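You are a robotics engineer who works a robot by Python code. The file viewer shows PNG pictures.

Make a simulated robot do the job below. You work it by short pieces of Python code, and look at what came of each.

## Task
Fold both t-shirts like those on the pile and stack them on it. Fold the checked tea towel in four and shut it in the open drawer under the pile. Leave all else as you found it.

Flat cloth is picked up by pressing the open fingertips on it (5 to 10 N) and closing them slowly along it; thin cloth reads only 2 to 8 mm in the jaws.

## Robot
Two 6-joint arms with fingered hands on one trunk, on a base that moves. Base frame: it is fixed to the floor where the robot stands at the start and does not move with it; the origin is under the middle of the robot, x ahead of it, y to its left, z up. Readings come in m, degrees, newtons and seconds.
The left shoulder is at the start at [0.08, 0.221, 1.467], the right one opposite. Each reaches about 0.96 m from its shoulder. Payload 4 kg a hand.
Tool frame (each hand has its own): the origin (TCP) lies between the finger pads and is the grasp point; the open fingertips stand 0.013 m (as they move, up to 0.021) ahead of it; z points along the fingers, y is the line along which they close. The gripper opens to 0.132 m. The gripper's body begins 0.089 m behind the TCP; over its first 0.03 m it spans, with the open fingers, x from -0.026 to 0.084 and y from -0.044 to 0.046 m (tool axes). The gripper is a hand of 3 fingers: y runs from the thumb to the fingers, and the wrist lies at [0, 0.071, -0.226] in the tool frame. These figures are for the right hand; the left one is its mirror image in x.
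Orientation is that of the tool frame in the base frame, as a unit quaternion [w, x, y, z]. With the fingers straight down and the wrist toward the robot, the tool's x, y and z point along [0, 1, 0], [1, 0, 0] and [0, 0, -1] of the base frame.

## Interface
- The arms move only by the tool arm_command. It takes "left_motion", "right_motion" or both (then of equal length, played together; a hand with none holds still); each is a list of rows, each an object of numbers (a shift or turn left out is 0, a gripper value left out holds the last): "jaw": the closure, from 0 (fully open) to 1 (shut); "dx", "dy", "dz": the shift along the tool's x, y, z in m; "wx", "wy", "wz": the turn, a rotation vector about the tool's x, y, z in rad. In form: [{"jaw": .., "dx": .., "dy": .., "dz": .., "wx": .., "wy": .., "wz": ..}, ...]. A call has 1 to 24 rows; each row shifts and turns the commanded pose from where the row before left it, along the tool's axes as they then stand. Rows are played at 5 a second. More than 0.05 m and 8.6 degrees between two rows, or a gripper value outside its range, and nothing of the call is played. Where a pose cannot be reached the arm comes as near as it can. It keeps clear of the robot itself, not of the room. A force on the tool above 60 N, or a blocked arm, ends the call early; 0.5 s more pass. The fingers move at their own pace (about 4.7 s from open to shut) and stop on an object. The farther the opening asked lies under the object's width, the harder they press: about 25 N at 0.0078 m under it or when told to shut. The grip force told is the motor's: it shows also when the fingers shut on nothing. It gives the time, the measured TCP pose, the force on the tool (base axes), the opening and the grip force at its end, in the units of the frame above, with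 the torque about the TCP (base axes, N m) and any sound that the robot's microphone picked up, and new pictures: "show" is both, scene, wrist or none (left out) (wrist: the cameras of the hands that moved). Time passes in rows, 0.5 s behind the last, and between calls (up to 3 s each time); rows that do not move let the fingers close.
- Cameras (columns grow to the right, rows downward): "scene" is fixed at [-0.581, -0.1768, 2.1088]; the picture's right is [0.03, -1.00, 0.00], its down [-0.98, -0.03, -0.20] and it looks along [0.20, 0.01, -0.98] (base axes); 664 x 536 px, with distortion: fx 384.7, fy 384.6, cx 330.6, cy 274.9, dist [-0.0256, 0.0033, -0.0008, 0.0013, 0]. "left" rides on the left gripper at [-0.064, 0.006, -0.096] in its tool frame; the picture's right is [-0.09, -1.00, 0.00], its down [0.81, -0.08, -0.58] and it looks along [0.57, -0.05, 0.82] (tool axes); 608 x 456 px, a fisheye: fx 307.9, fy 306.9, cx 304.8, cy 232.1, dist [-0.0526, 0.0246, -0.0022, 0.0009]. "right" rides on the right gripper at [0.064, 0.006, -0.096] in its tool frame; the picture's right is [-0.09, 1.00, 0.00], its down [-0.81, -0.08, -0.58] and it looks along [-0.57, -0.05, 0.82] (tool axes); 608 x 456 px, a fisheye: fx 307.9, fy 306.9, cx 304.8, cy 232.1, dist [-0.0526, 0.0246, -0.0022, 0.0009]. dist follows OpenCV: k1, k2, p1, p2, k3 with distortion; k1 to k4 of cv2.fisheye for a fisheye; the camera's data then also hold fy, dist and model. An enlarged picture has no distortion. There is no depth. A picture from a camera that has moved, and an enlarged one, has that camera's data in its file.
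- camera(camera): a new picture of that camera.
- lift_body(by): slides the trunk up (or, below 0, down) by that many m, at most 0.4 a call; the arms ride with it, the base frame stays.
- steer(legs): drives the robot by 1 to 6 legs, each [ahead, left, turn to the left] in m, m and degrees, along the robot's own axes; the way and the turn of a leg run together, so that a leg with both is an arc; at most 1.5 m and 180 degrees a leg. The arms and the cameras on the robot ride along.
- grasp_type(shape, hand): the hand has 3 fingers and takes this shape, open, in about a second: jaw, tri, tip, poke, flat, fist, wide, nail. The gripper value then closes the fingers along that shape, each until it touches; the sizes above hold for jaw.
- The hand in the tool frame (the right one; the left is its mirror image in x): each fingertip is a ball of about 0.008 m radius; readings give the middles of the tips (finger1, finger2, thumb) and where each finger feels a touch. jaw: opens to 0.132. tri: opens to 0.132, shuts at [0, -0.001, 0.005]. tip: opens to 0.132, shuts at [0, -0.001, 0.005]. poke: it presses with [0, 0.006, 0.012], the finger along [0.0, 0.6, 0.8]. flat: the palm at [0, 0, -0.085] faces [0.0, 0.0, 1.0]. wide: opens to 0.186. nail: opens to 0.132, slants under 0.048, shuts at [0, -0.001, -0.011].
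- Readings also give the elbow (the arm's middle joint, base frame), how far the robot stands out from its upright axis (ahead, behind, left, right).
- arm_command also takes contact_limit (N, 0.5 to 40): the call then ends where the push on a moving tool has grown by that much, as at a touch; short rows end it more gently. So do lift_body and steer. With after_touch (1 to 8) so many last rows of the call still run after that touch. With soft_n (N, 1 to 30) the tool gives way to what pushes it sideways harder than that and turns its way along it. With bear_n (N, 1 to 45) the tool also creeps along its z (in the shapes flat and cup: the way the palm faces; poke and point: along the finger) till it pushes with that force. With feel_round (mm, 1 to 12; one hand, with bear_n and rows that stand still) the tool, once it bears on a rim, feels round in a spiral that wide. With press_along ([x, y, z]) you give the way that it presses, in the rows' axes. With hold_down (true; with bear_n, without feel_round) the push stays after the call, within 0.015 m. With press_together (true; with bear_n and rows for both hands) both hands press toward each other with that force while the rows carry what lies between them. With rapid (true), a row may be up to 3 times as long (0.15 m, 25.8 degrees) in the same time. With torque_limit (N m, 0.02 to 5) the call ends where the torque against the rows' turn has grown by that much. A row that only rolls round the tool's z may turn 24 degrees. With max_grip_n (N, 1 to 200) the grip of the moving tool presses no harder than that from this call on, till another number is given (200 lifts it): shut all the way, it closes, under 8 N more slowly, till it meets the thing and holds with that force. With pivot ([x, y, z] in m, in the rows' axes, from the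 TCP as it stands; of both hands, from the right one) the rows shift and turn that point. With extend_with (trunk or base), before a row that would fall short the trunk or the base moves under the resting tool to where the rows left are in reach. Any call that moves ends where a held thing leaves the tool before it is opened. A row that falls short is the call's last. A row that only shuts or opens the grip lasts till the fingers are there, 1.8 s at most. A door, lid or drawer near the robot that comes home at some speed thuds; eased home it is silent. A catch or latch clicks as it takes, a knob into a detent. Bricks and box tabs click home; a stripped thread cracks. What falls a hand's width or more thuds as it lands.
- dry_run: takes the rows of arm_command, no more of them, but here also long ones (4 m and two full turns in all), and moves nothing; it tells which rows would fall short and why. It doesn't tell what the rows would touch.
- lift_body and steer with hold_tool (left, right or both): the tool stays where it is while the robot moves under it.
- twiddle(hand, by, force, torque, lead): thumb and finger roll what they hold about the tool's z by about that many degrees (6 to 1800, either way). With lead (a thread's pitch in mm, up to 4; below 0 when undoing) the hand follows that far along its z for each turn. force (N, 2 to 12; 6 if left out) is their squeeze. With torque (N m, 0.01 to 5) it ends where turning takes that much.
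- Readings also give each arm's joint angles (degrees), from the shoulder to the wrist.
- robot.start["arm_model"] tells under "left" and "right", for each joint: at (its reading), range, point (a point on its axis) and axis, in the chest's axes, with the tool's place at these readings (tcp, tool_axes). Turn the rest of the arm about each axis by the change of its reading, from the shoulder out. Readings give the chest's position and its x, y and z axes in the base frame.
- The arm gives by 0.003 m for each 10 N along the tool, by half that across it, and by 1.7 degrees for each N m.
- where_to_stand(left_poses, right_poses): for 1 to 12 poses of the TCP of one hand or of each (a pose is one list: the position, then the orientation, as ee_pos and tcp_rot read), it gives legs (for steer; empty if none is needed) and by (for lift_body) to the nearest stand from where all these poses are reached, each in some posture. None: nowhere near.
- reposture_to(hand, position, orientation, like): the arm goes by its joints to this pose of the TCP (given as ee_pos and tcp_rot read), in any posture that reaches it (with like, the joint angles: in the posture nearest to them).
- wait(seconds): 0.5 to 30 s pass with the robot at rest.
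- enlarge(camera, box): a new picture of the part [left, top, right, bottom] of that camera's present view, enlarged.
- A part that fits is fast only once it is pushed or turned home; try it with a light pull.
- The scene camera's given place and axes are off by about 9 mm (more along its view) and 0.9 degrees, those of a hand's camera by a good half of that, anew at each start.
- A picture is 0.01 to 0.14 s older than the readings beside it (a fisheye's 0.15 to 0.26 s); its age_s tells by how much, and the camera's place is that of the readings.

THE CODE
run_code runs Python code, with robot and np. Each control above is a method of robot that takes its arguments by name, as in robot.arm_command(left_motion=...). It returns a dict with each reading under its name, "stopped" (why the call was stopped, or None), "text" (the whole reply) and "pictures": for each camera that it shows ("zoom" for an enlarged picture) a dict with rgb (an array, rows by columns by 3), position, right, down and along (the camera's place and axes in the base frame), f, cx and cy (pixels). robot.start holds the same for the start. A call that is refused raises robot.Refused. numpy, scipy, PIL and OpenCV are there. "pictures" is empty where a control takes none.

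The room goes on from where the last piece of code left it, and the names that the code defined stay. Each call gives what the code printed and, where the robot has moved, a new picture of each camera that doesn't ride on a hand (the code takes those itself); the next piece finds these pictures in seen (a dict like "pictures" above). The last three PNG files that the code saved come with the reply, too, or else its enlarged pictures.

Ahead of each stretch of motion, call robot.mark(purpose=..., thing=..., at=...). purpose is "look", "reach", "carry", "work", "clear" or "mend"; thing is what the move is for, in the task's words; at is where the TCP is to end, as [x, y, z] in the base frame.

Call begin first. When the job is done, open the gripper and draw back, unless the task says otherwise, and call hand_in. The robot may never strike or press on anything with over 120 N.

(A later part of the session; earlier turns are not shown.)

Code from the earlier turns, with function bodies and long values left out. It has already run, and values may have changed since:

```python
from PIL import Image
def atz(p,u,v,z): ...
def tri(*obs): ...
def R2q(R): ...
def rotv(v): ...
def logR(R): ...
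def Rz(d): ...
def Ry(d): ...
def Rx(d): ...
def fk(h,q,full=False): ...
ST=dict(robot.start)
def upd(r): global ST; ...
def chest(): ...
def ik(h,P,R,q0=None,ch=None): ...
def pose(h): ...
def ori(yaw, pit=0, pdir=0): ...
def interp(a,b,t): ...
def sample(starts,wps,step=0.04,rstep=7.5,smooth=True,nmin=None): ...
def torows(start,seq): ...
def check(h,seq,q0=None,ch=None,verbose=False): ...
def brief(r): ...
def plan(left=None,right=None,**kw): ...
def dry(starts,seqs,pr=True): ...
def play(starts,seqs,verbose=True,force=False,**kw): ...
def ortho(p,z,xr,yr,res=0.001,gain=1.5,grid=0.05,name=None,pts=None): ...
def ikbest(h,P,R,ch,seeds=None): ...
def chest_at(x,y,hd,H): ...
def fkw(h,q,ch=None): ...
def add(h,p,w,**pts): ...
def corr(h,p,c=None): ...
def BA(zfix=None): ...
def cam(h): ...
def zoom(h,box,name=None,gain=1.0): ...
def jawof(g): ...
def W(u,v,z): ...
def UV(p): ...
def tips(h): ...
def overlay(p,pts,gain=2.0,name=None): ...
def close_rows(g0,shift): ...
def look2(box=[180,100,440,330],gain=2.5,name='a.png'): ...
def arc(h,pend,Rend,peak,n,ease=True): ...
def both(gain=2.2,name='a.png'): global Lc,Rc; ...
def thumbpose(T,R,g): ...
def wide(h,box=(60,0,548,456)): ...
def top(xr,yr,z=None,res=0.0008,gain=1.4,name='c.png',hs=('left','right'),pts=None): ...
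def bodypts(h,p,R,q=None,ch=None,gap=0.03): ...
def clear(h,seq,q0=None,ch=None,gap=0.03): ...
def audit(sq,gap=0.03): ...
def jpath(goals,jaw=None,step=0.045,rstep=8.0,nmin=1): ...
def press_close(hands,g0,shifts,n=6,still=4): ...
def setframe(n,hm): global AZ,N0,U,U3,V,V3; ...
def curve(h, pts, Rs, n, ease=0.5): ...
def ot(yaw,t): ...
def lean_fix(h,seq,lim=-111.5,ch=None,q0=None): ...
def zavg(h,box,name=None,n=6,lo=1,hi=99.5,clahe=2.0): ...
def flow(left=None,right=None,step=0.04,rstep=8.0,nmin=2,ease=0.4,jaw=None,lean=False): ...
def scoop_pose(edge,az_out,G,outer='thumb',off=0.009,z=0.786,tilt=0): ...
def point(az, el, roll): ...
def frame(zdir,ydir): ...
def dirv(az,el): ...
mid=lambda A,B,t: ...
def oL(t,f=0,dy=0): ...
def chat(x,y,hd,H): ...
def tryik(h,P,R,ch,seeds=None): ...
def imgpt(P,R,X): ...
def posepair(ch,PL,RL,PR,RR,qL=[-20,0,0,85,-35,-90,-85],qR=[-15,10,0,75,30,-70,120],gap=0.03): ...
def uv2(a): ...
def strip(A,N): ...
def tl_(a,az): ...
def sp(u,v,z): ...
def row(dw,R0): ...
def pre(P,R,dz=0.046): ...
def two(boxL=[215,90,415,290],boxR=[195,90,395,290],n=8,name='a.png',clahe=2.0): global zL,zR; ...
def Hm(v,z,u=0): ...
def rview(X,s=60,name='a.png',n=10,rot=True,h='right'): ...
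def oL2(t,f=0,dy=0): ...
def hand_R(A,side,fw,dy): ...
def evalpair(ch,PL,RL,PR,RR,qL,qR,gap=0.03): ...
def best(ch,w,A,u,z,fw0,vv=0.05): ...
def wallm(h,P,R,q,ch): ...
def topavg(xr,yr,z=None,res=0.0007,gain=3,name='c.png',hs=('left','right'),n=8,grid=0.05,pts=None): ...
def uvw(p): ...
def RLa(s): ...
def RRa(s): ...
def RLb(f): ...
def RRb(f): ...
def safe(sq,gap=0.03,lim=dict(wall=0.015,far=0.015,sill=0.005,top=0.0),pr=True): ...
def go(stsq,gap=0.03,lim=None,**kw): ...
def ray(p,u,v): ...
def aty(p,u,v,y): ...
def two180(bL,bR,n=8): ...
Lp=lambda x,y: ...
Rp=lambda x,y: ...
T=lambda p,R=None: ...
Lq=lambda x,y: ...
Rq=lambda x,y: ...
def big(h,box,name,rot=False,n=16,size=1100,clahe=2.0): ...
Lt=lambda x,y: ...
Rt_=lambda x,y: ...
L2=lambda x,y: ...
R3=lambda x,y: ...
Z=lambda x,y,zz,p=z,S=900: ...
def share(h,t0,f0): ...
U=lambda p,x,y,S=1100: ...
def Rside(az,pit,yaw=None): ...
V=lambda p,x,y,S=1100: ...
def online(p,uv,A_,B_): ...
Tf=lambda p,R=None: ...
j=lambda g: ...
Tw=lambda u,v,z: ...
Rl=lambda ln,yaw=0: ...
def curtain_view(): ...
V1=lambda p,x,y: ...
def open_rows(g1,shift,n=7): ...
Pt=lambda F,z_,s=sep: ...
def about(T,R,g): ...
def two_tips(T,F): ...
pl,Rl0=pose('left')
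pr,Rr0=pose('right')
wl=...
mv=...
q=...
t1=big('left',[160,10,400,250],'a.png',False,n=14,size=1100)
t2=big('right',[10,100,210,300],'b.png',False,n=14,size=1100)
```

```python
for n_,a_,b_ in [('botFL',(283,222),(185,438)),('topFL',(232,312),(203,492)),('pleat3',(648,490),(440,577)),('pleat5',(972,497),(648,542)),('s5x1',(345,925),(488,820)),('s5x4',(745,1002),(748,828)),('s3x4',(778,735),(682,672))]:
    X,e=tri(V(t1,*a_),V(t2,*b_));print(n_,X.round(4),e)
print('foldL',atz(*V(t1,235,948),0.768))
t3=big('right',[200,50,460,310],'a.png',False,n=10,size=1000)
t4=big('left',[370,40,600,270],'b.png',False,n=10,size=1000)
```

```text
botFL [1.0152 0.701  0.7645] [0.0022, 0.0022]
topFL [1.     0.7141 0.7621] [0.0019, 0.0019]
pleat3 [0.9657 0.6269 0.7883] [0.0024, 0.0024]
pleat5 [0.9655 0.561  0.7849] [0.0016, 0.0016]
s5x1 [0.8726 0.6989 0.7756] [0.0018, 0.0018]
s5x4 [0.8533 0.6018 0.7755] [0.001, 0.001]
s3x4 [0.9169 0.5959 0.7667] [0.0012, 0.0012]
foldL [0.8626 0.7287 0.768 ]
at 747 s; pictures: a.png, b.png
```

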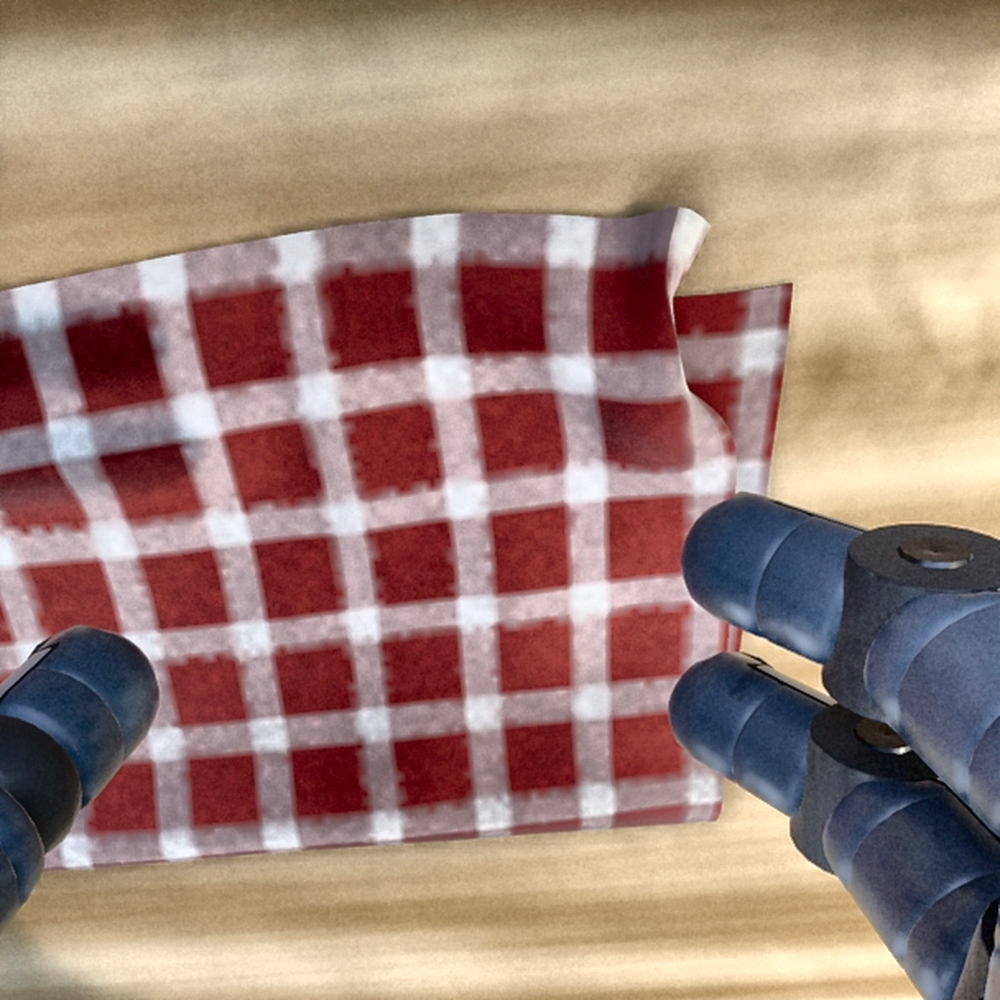

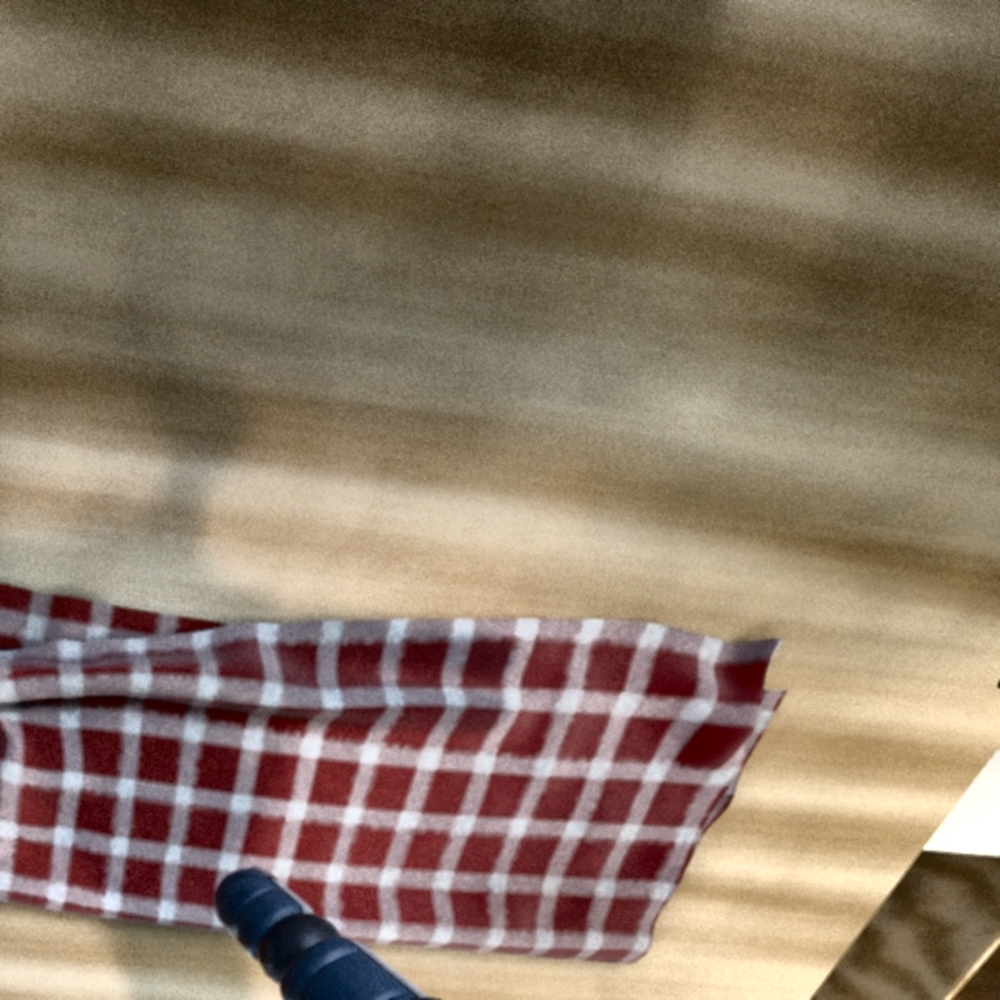

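```python
G=0.042
RLb=tl_(15,-6)@ot(84,3.0);RRb=ot(-96,0)
PLb=np.array([0.852,0.493,0]);PRb=np.array([0.973,0.480,0])
robot.mark(purpose='reach',thing='middle of the folded tea towel',at=[0.973,0.48,0.775])
mv=flow(left=[([0.862,0.53,0.85],RLb),(PLb+[0,0,0.806],RLb)],right=[([0.968,0.445,0.85],RRb),(PRb+[0,0,0.806],RRb)],step=0.025,rstep=6,jaw={'left':G,'right':G})
print(check('left',mv[1]['left']),check('right',mv[1]['right']),ik('right',PRb+[0,0,0.772],RRb))
r=go(mv,G)
topavg((0.80,1.04),(0.38,0.60),z=0.766,res=0.0004,gain=2.2,n=6,name='c.png',grid=0.02,pts=[PLb,PRb])
```

```text
(0.0, np.float64(3.1), array([-13.,   3.,   0.,  95.,  34., -78.,  95.]), array([-13.,   3.,   0.,  95.,  34., -99.,  91.]), array([  5.,   9.,   0., 105.,  41., -78.,  95.])) (0.0, np.float64(6.4), array([-21.,  42.,   0.,  37.,  40., -67., 101.]), array([-21.,  28.,   0.,  37.,  38., -93., 101.]), array([-10.,  42.,   0.,  78.,  40., -67., 107.])) (array([-20.795 ,  51.5017,   0.    ,  12.098 ,  45.8851, -55.5847,  88.5725]), 0.0002186274090214729)
left 9 {'wall': 0.156, 'far': 0.298, 'sill': 0.248, 'top': 0.073, 'ik': 0.0} [-13.   3.   0.  95.  34. -78.  95.]
right 9 {'wall': 0.328, 'far': 0.181, 'sill': 0.141, 'top': 0.077, 'ik': 0.0} [-21.  42.   0.  37.  40. -67. 101.]
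between 0.029
t=749.2 stopped=None
 left p=[0.8525, 0.4928, 0.8053] F=[-0.8, -0.1, 0.0] gap=0.0425 gf=0.0 q=[-13.2, 2.7, 0.0, 95.8, 34.0, -78.1, 94.8]
 right p=[0.9736, 0.4807, 0.8061] F=[-0.7, 0.2, 0.7] gap=0.0431 gf=0.1 q=[-20.8, 41.2, 0.0, 38.7, 40.0, -67.5, 100.9]
at 749 s; pictures: scene, c.png
```

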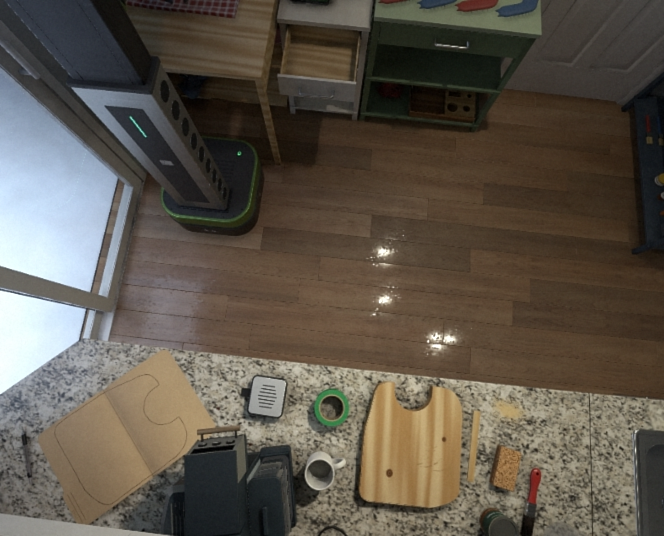

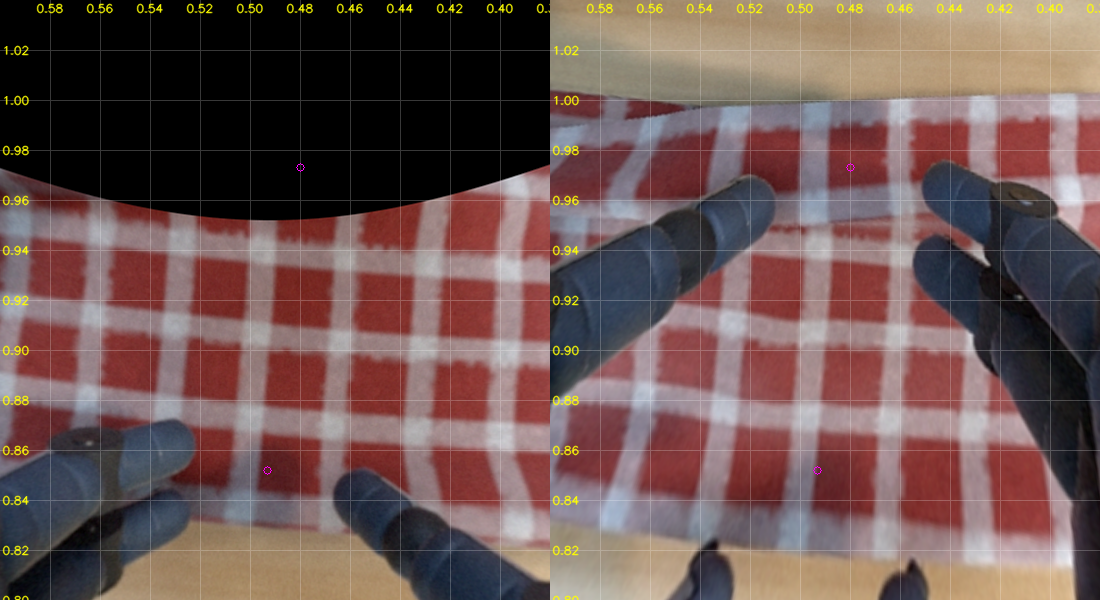

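```python
r=upd(robot.lift_body(by=-0.025));brief(r)
t0l=np.array(ST['left_ft_torque']);f0l=np.array(ST['left_force']);t0r=np.array(ST['right_ft_torque']);f0r=np.array(ST['right_force'])
r=upd(robot.arm_command(left_motion=[{}]*7,right_motion=[{}]*7,bear_n=7));brief(r);print(tips('left'),tips('right'));share('left',t0l,f0l);share('right',t0r,f0r)
two([170,70,450,350],[170,70,450,350],n=4)
```

```text
t=750.1 stopped=None
 left p=[0.8527, 0.4933, 0.7814] F=[-0.7, 0.0, 1.0] gap=0.0425 gf=0.2 q=[-13.1, 2.6, 0.0, 96.1, 34.0, -78.2, 94.8]
 right p=[0.9736, 0.4804, 0.781] F=[-0.5, 0.4, 0.9] gap=0.0431 gf=0.1 q=[-20.8, 41.0, 0.0, 39.1, 40.0, -67.7, 101.0]
t=751.8 stopped=None
 left p=[0.8534, 0.493, 0.7772] F=[-2.9, 0.2, 7.1] gap=0.0418 gf=0.2 q=[-12.9, 2.9, 0.0, 94.7, 34.4, -77.5, 94.0]
 right p=[0.9736, 0.4809, 0.7764] F=[-1.8, -1.1, 8.6] gap=0.0415 gf=0.1 q=[-20.8, 42.3, 0.0, 35.6, 40.6, -66.0, 99.5]
[[0.8689 0.5212 0.7773]
 [0.8456 0.5232 0.7705]
 [0.8528 0.464  0.7723]] [[0.9823 0.4507 0.7711]
 [0.9591 0.4533 0.772 ]
 [0.9763 0.5091 0.7721]]
left force tool [ 0.5  0.3 -6.5] torque tool [0.193 0.02  0.01 ] centre of pressure y -0.0304
right force tool [-1.1  1.6 -7.7] torque tool [ 0.095 -0.05  -0.009] centre of pressure y -0.0149
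at 752 s; pictures: scene, a.png
```

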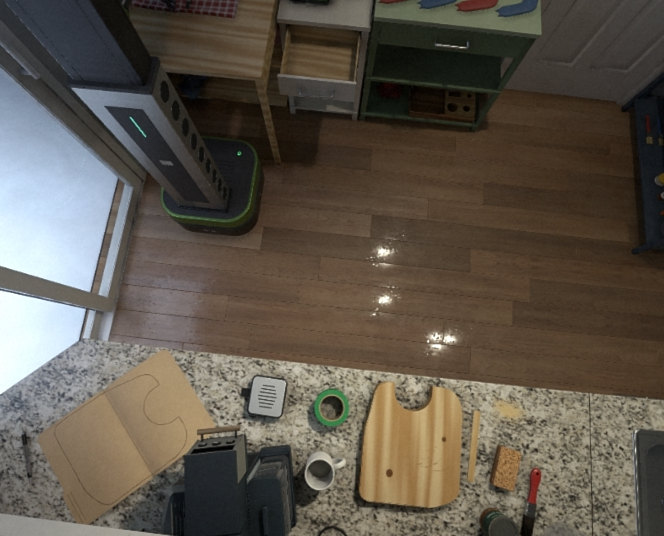

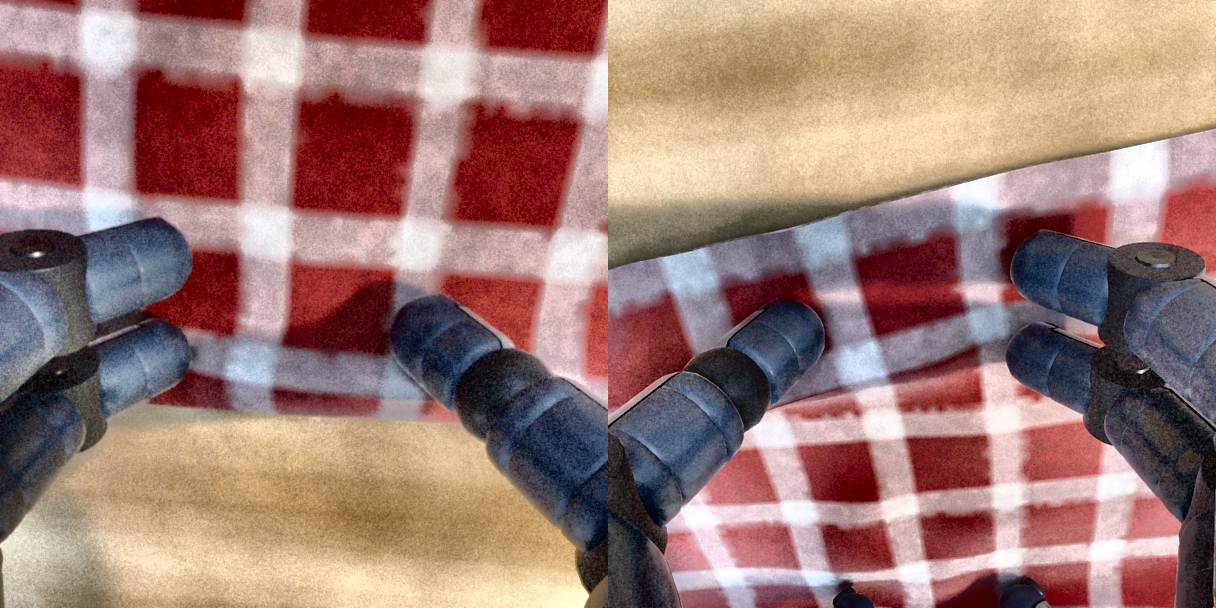

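```python
rowsL=[dict(wx=float(np.radians(0.9))),{}]+close_rows(0.042,0.0);rowsR=[dict(wx=float(np.radians(0.3))),{}]+close_rows(0.042,0.0)
r=upd(robot.arm_command(left_motion=rowsL,right_motion=rowsR,bear_n=8));brief(r);print(r['left_fingertips'],r['right_fingertips'])
two([170,70,450,350],[170,70,450,350],n=4)
```

```text
t=757.9 stopped=None
 left p=[0.8555, 0.4929, 0.7769] F=[1.1, 0.7, 7.3] gap=0.0 gf=24.9 q=[-12.5, 3.3, 0.0, 94.2, 35.2, -77.6, 93.8]
 right p=[0.9728, 0.4803, 0.7756] F=[-2.4, -1.8, 8.1] gap=0.0 gf=24.9 q=[-20.8, 42.1, 0.0, 35.8, 40.6, -66.1, 99.5]
[[-0.0121, 0.0063, 0.0057], [0.012, 0.007, 0.0043], [0.0001, -0.0063, 0.0039]] [[0.0121, 0.006, 0.0034], [-0.0123, 0.0049, 0.0052], [-0.0001, -0.0076, 0.0036]]
at 758 s; pictures: scene, a.png
```

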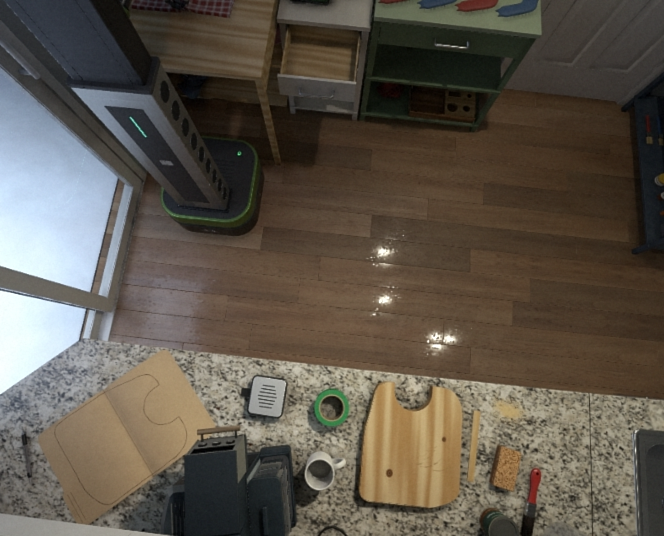

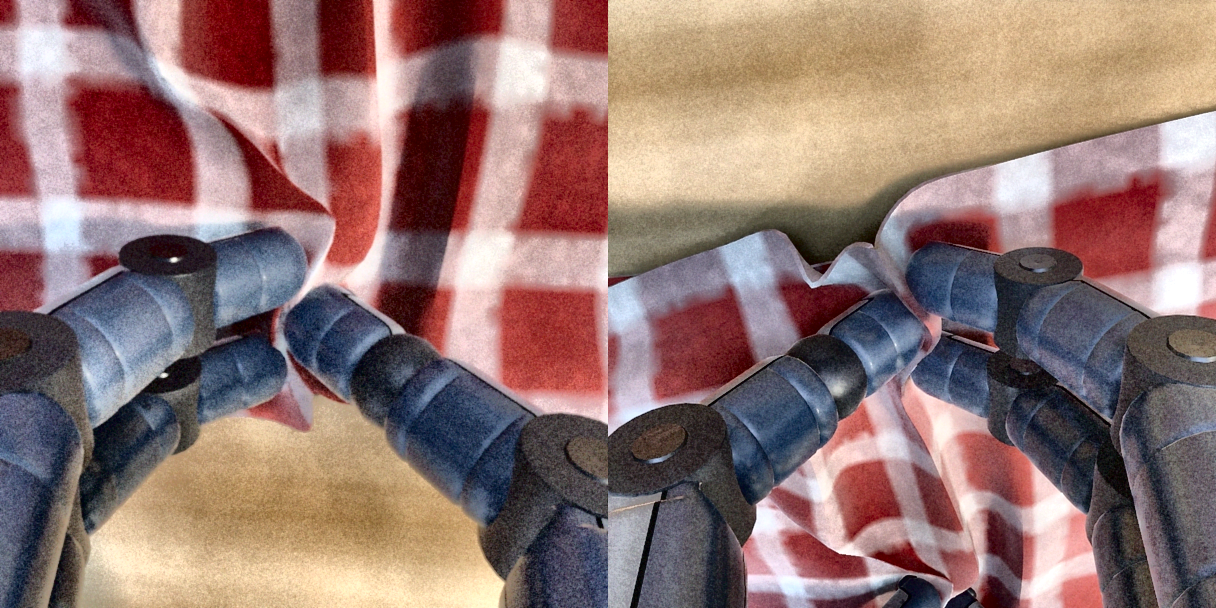

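```python
pl,Rl0=pose('left');pr,Rr0=pose('right')
robot.mark(purpose='work',thing='tea towel, second fold',at=[0.96,0.48,1.03])
mv=flow(left=[(pl+[-0.001,0,0.06],Rl0)],right=[(pr+[0,0,0.06],Rr0)],step=0.012)
r=go(mv,0.01);print(r['left_fingertips'],r['right_fingertips'])
both(2.0,'b.png')
two([170,70,450,350],[170,70,450,350],n=5)
```

```text
left 6 {'wall': 0.182, 'far': 0.326, 'sill': 0.328, 'top': 0.053, 'ik': 0.0} [-12.   4.   0. 103.  34. -86. 100.]
right 6 {'wall': 0.334, 'far': 0.182, 'sill': 0.167, 'top': 0.055, 'ik': 0.0} [-21.  39.   0.  52.  38. -76. 108.]
between 0.025
t=759.6 stopped=None
 left p=[0.8545, 0.4936, 0.8328] F=[1.7, 0.2, -0.3] gap=0.0 gf=24.9 q=[-12.5, 3.8, 0.0, 103.1, 34.4, -85.4, 99.3]
 right p=[0.9722, 0.4797, 0.8315] F=[-2.5, 0.0, 0.4] gap=0.0 gf=24.9 q=[-20.8, 38.2, 0.0, 52.5, 37.8, -76.2, 108.1]
[[-0.0121, 0.0063, 0.0057], [0.012, 0.007, 0.0043], [-0.0002, -0.0071, 0.0031]] [[0.0121, 0.006, 0.0034], [-0.0123, 0.0049, 0.0052], [0.0002, -0.0059, 0.0037]]
at 760 s; pictures: scene, b.png, a.png
```

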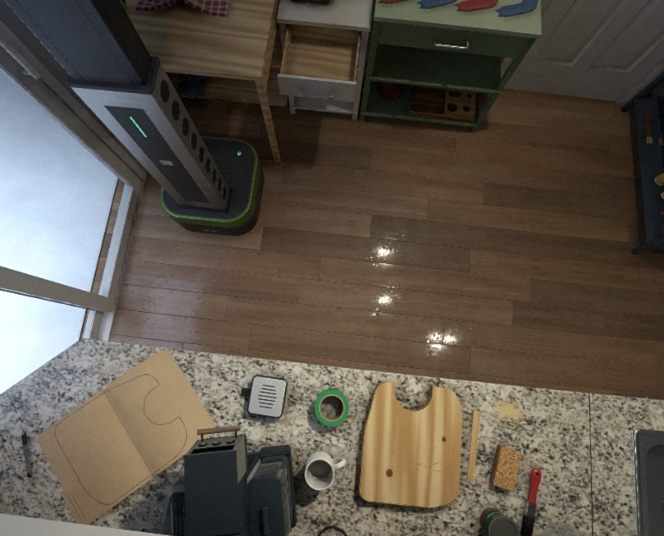

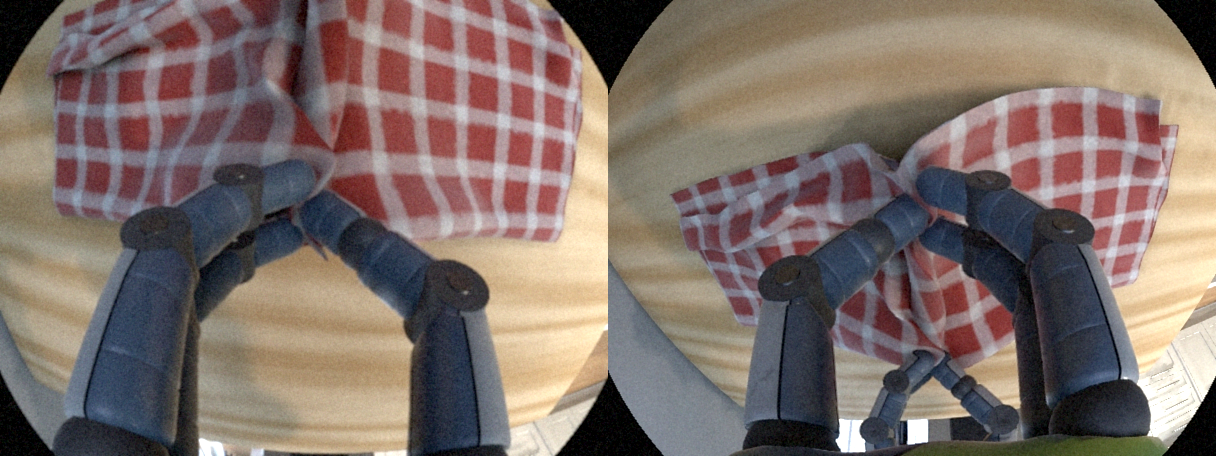

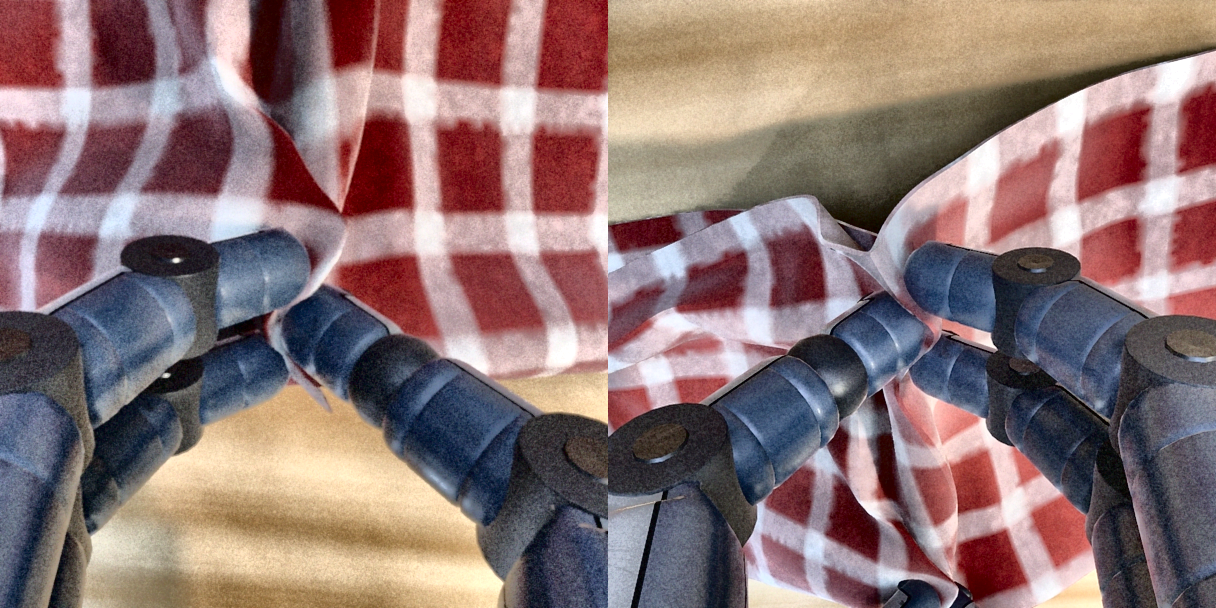

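```python
pl,Rl0=pose('left');pr,Rr0=pose('right')
mv=flow(left=[(pl+[0.003,0,0.08],tl_(3,-6)@Rl0),(pl+[0.003,0,0.185],tl_(10,-6)@Rl0)],right=[(pr+[0,0,0.08],tl_(1,-6)@Rr0),(pr+[0,0,0.185],tl_(6,-6)@Rr0)],step=0.018,lean=True)
print(check('left',mv[1]['left']),check('right',mv[1]['right']))
r=go(mv,0.01);print(r['left_fingertips'],r['right_fingertips'])
both(2.0,'b.png')
two([170,30,450,310],[170,30,450,310],n=5)
```

```text
lean [0. 0. 0. 0. 0. 0. 0. 0. 0. 0. 0. 0. 0.]
lean [0. 0. 0. 0. 0. 0. 0. 0. 0. 0. 0. 0. 0.]
(0.0, np.float64(2.3), array([ -13.,   11.,    0.,  126.,   33., -102.,  110.]), array([ -13.,    4.,    0.,  104.,   33., -102.,  100.]), array([-12.,  11.,   0., 126.,  34., -86., 110.])) (0.0, np.float64(2.8), array([-22.,  40.,   0.,  80.,  34., -96., 123.]), array([-22.,  38.,   0.,  54.,  34., -96., 109.]), array([-21.,  40.,   0.,  80.,  38., -77., 123.]))
left 13 {'wall': 0.183, 'far': 0.326, 'sill': 0.278, 'top': 0.111, 'ik': 0.0} [ -13.   11.    0.  126.   33. -102.  110.]
right 13 {'wall': 0.335, 'far': 0.182, 'sill': 0.133, 'top': 0.113, 'ik': 0.0} [-22.  40.   0.  80.  34. -96. 123.]
between 0.026
t=763.4 stopped=None
 left p=[0.8555, 0.4935, 1.0183] F=[0.1, 0.1, -0.7] gap=0.0 gf=24.3 q=[-13.5, 10.4, 0.0, 126.9, 33.0, -102.6, 110.5]
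 right p=[0.9716, 0.4794, 1.0169] F=[-2.2, -0.6, 0.6] gap=0.0 gf=25.1 q=[-21.5, 39.6, 0.0, 81.4, 34.6, -96.1, 122.6]
[[-0.0116, 0.0057, 0.0058], [0.012, 0.007, 0.0043], [0.0006, -0.0057, 0.0031]] [[0.0121, 0.006, 0.0034], [-0.0123, 0.0049, 0.0052], [0.0002, -0.0059, 0.0037]]
at 764 s; pictures: scene, b.png, a.png
```

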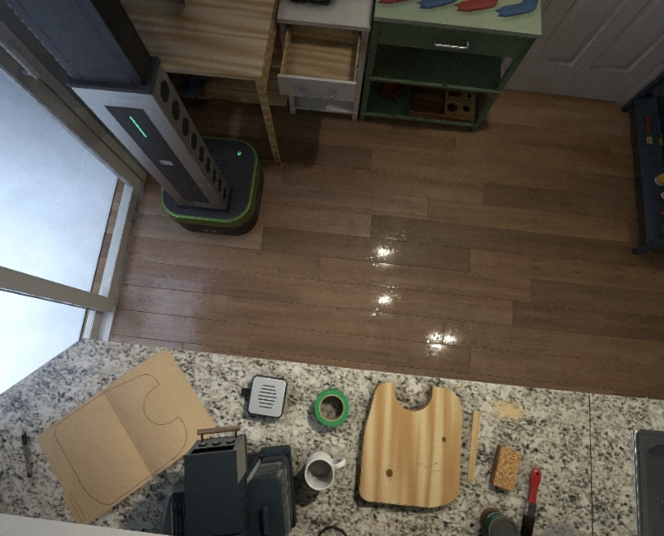

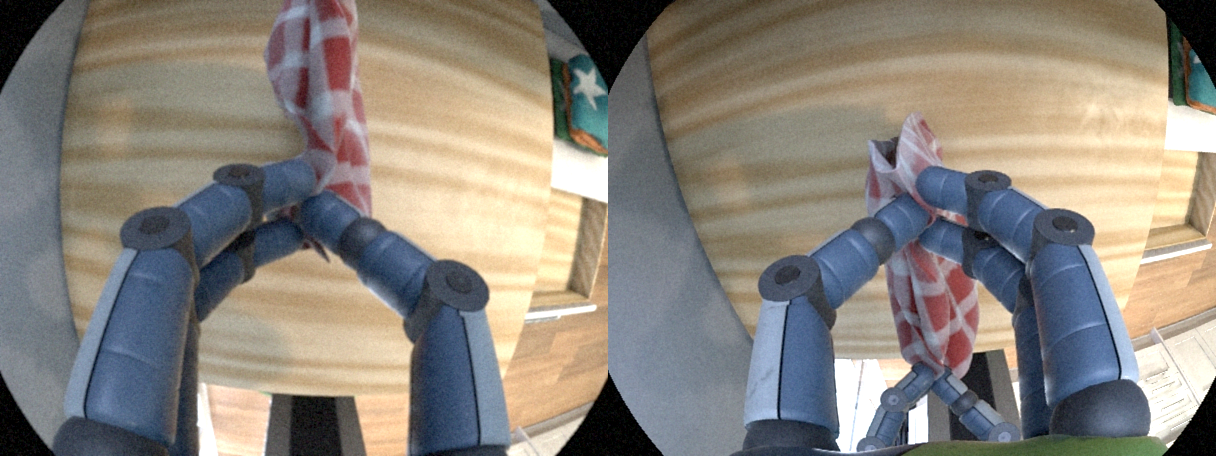

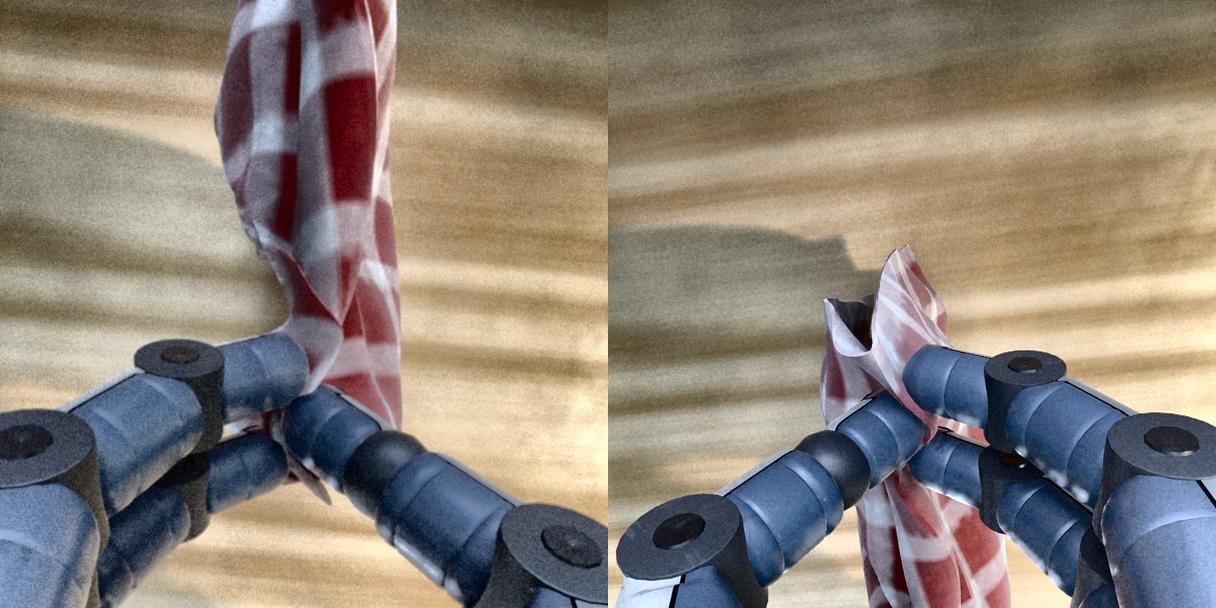

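```python
robot.mark(purpose='carry',thing='folded tea towel',at=[0.79,-0.22,0.66])
r=upd(robot.steer(legs=[[-0.105,-0.015,0],[0.0,-0.52,0]]));brief(r);print(r['robot x, y, heading'],r['chest position'],r['stands out'])
both(1.6,'b.png')
ps=[robot.enlarge(camera='scene',box=[240,0,400,130])['pictures']['zoom'] for i in range(6)]
sc=dict(ps[0]);sc['rgb']=np.mean([np.asarray(p['rgb']).astype(float) for p in ps],0)
Image.fromarray((np.clip(sc['rgb']/255*1.8,0,1)**0.8*255).astype('uint8')).resize((1100,894),Image.LANCZOS).save('a.png');print(sc['rgb'].shape)
```

```text
t=768.0 stopped=None
 left p=[0.7119, -0.0317, 1.0177] F=[-0.3, 0.2, -0.8] gap=0.0 gf=24.9 q=[-13.6, 10.4, 0.0, 126.8, 32.9, -102.5, 110.4]
 right p=[0.8282, -0.0456, 1.0175] F=[-2.1, -0.8, 0.6] gap=0.0 gf=24.8 q=[-21.6, 39.8, 0.0, 81.3, 34.6, -96.1, 122.6]
[0.1736, -0.0645, -4.2] [0.1793, -0.0633, 1.3632] [0.73, 0.29, 0.31, 0.31]
(536, 664, 3)
at 769 s; pictures: scene, b.png, a.png
```

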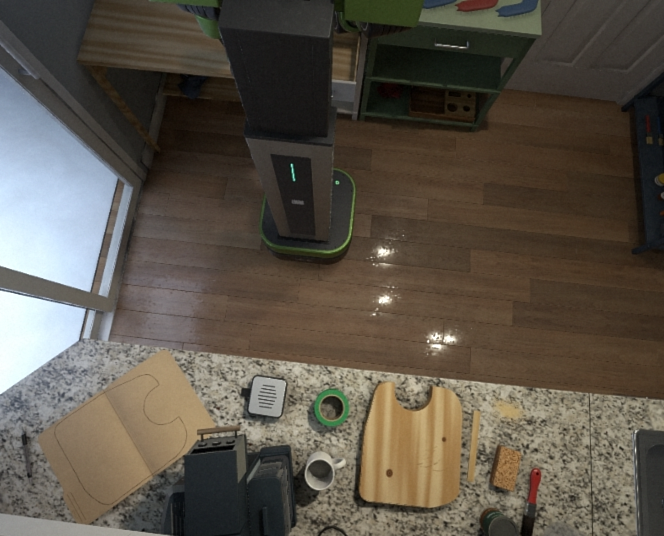

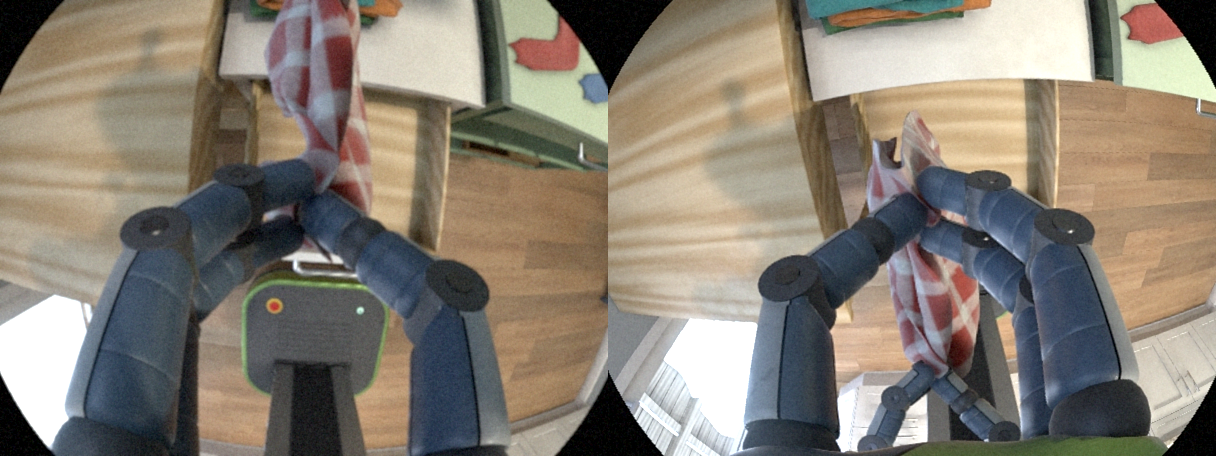

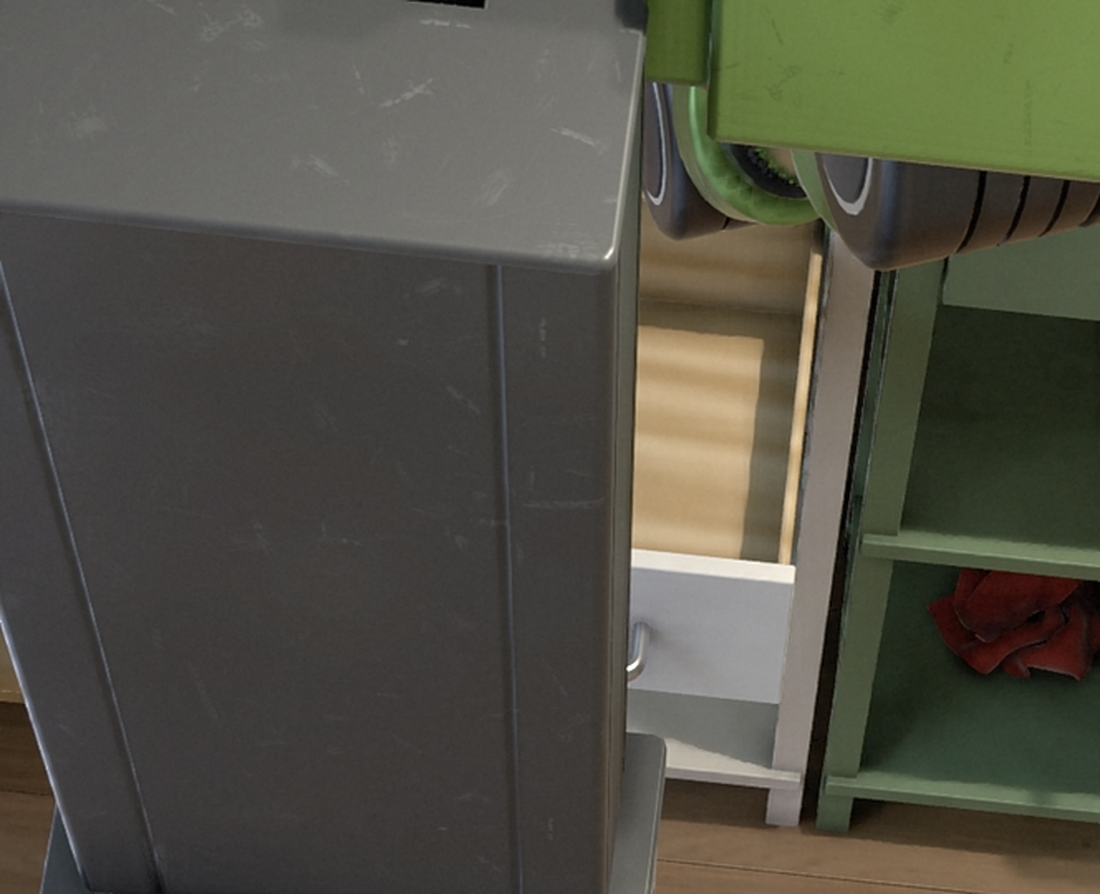

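```python
t1=big('left',[200,40,500,340],'a.png',False,n=10,size=1100,clahe=2.5)
t2=big('right',[190,40,500,350],'b.png',False,n=10,size=1100,clahe=2.5)
print(t1['position'],t2['position'])
```

```text
[ 0.727  -0.0321  1.1286] [ 0.8824 -0.0583  1.1263]
at 769 s; pictures: a.png, b.png
```

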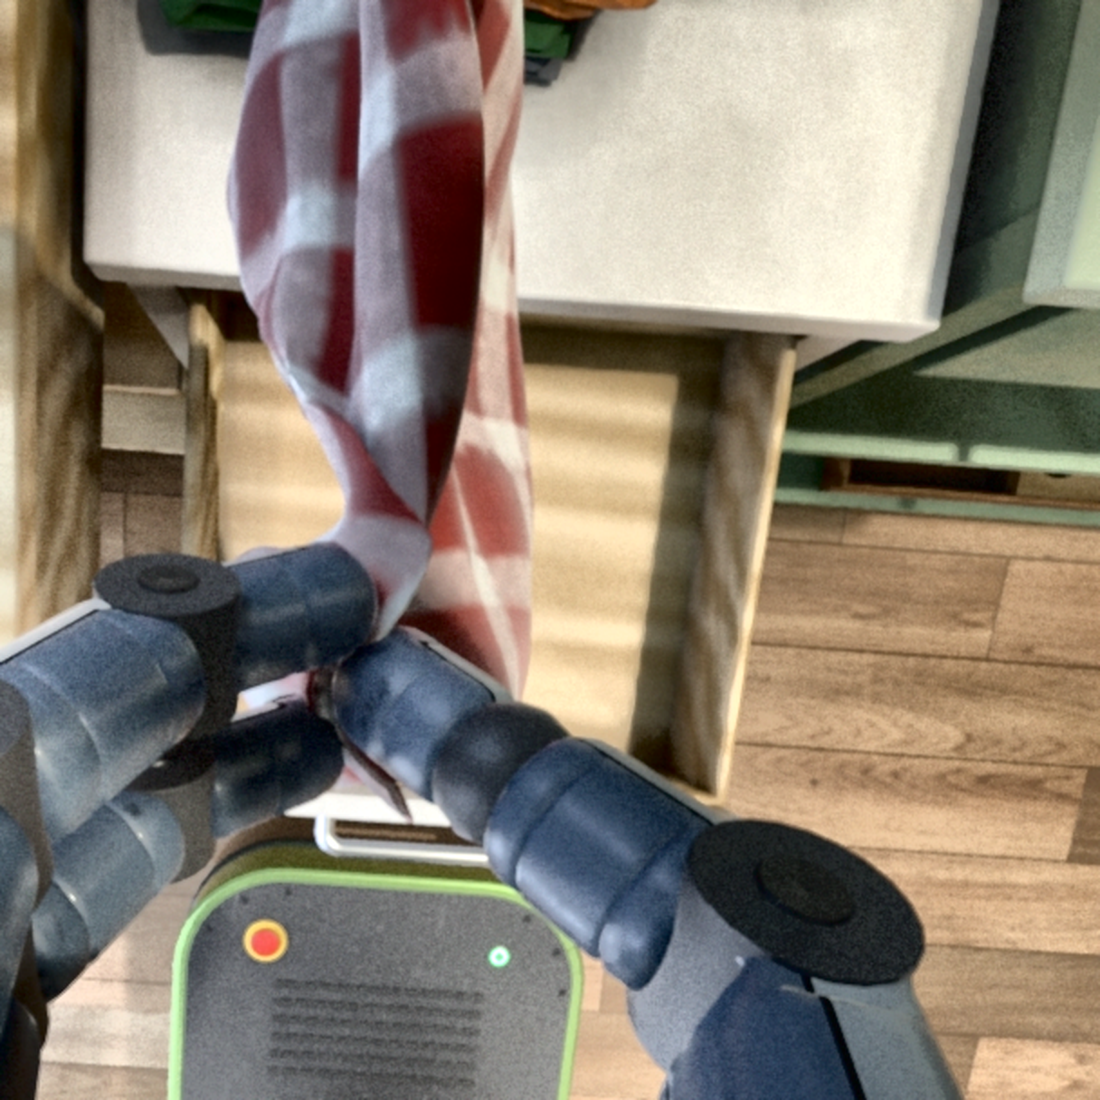

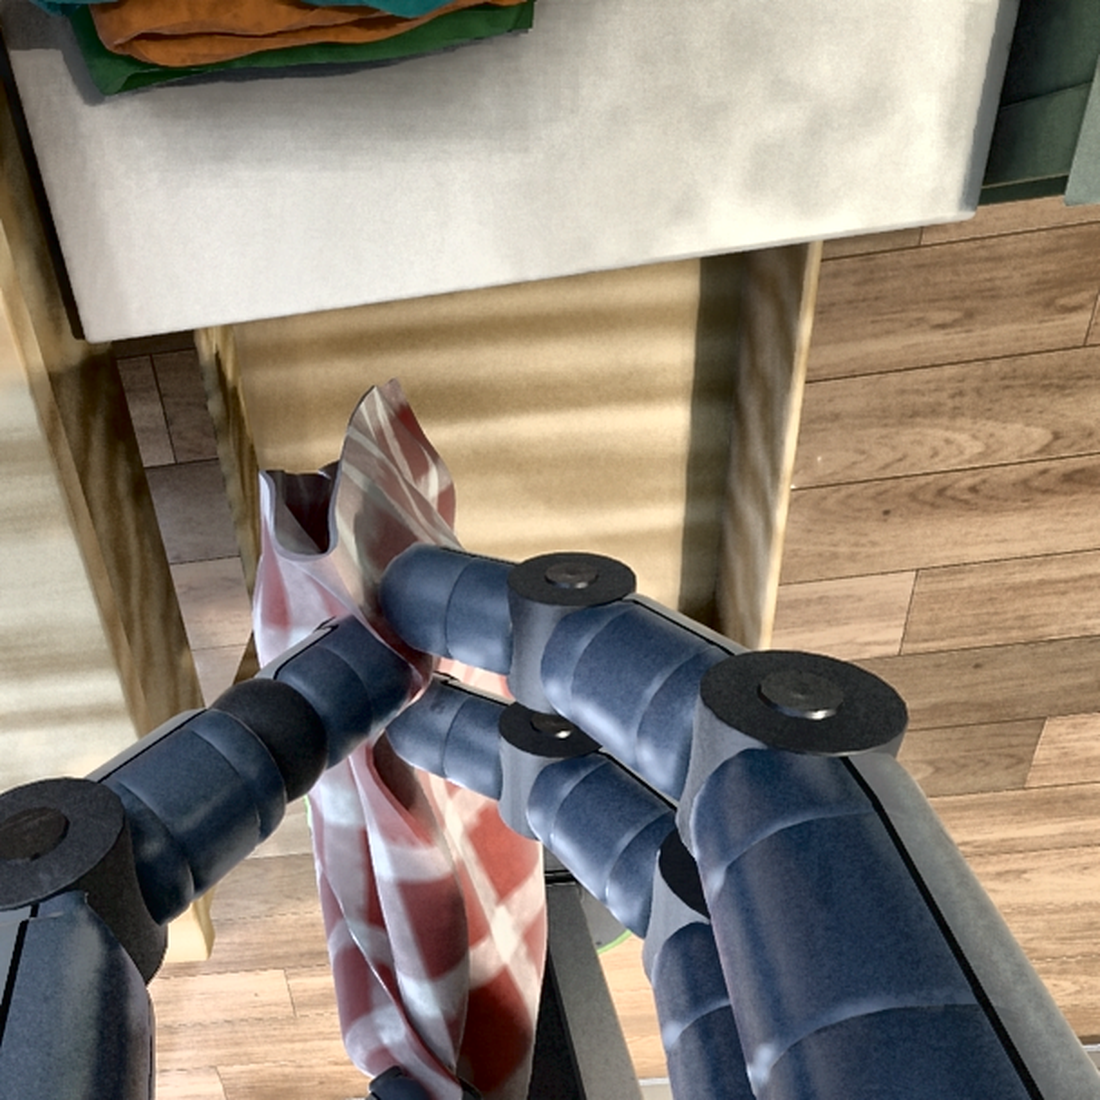

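```python
for n_,a_,b_ in [('chestFL',(88,262),(88,342)),('chestFR',(938,322),(975,212)),('floorFR',(668,770),(716,612))]:
    X,e=tri(V(t1,*a_),V(t2,*b_));print(n_,X.round(4),e)
for z_ in (0.655,0.667):
    print('z',z_)
    print(' R wall inner top L-cam',[atz(*V(t1,*uv),z_).round(3).tolist() for uv in [(783,350),(745,600),(716,795)]])
    print(' R wall inner top R-cam',[atz(*V(t2,*uv),z_).round(3).tolist() for uv in [(810,245),(790,450),(760,645)]])
    print(' L wall top L-cam',[atz(*V(t1,*uv),z_).round(3).tolist() for uv in [(203,310),(190,310),(195,550),(183,550)]])
    print(' L wall top R-cam',[atz(*V(t2,*uv),z_).round(3).tolist() for uv in [(195,335),(207,335),(235,560)]])
    print(' front inner top',[atz(*V(t1,*uv),z_).round(3).tolist() for uv in [(640,775),(712,797)]])
for z_ in (0.58,0.595):
    print('floor z',z_,[atz(*V(t1,*uv),z_).round(3).tolist() for uv in [(725,345),(705,500),(668,770),(222,345),(218,550)]],[atz(*V(t2,*uv),z_).round(3).tolist() for uv in [(745,255),(718,610),(232,328),(258,465)]])
print('panel outer top',[atz(*V(t1,*uv),0.677).round(3).tolist() for uv in [(290,815),(440,825)]],'handle',[atz(*V(t1,*uv),0.628).round(3).tolist() for uv in [(325,845),(485,858)]])
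print('cart top corner',tri(V(t1,1025,298),V(t2,1068,203)))
print('towel far corners',[atz(*V(t2,*uv),0.79).round(3).tolist() for uv in [(397,379),(262,472),(335,463)]],'near',[atz(*V(t1,*uv),0.79).round(3).tolist() for uv in [(243,697),(350,775),(520,695)]])
```

```text
chestFL [0.8837 0.0913 0.7001] [0.0005, 0.0005]
chestFR [ 0.8566 -0.3254  0.7007] [0.0007, 0.0007]
floorFR [ 0.5875 -0.2873  0.5051] [0.0005, 0.0005]
z 0.655
 R wall inner top L-cam [[0.856, -0.273, 0.655], [0.721, -0.264, 0.655], [0.605, -0.256, 0.655]]
 R wall inner top R-cam [[0.855, -0.275, 0.655], [0.753, -0.271, 0.655], [0.63, -0.26, 0.655]]
 L wall top L-cam [[0.876, 0.044, 0.655], [0.876, 0.051, 0.655], [0.75, 0.053, 0.655], [0.75, 0.06, 0.655]]
 L wall top R-cam [[0.876, 0.048, 0.655], [0.874, 0.041, 0.655], [0.75, 0.061, 0.655]]
 front inner top [[0.618, -0.21, 0.655], [0.604, -0.254, 0.655]]
z 0.667
 R wall inner top L-cam [[0.853, -0.266, 0.667], [0.722, -0.258, 0.667], [0.609, -0.251, 0.667]]
 R wall inner top R-cam [[0.856, -0.27, 0.667], [0.756, -0.266, 0.667], [0.636, -0.255, 0.667]]
 L wall top L-cam [[0.873, 0.042, 0.667], [0.873, 0.049, 0.667], [0.749, 0.051, 0.667], [0.749, 0.057, 0.667]]
 L wall top R-cam [[0.876, 0.045, 0.667], [0.875, 0.039, 0.667], [0.753, 0.058, 0.667]]
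 front inner top [[0.621, -0.205, 0.667], [0.607, -0.249, 0.667]]
floor z 0.58 [[0.88, -0.274, 0.58], [0.785, -0.268, 0.58], [0.604, -0.257, 0.58], [0.88, 0.045, 0.58], [0.753, 0.051, 0.58]] [[0.853, -0.272, 0.58], [0.625, -0.261, 0.58], [0.874, 0.041, 0.58], [0.79, 0.047, 0.58]]
floor z 0.595 [[0.875, -0.267, 0.595], [0.783, -0.262, 0.595], [0.608, -0.251, 0.595], [0.875, 0.043, 0.595], [0.753, 0.049, 0.595]] [[0.854, -0.266, 0.595], [0.632, -0.255, 0.595], [0.874, 0.038, 0.595], [0.793, 0.044, 0.595]]
panel outer top [[0.6, -0.001, 0.677], [0.594, -0.087, 0.677]] handle [[0.566, -0.02, 0.628], [0.557, -0.123, 0.628]]
cart top corner (array([ 0.855 , -0.3372,  0.7391]), [0.0012, 0.0012])
towel far corners [[0.847, -0.057, 0.79], [0.822, 0.005, 0.79], [0.82, -0.026, 0.79]] near [[0.683, 0.01, 0.79], [0.649, -0.035, 0.79], [0.684, -0.106, 0.79]]
at 769 s; pictures: none, as the robot has not moved
```

```python
import inspect
both(2.0,'a.png')
s=robot.camera(camera='scene')['pictures']['scene']
Image.fromarray(np.asarray(s['rgb'])).resize((1328,1072)).save('s.png')
for h in('left','right'):
    p,R=pose(h);print(h,p,R.round(3),tips(h).round(3))
print(chest())
```

```text
left [ 0.7119 -0.0317  1.0177] [[-0.901  0.089  0.424]
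 [ 0.095  0.995 -0.007]
 [-0.423  0.034 -0.906]] [[ 0.725 -0.027  1.018]
 [ 0.704 -0.024  1.009]
 [ 0.712 -0.037  1.014]]
right [ 0.8282 -0.0456  1.0175] [[ 0.989 -0.102  0.104]
 [-0.102 -0.995 -0.003]
 [ 0.104 -0.007 -0.995]] [[ 0.84  -0.053  1.015]
 [ 0.816 -0.049  1.011]
 [ 0.829 -0.04   1.014]]
(array([ 0.1793, -0.0633,  1.3632]), array([[ 0.9974,  0.0718,  0.003 ],
       [-0.0718,  0.9974,  0.0016],
       [-0.0029, -0.0018,  1.    ]]))
at 769 s; pictures: a.png, s.png
```

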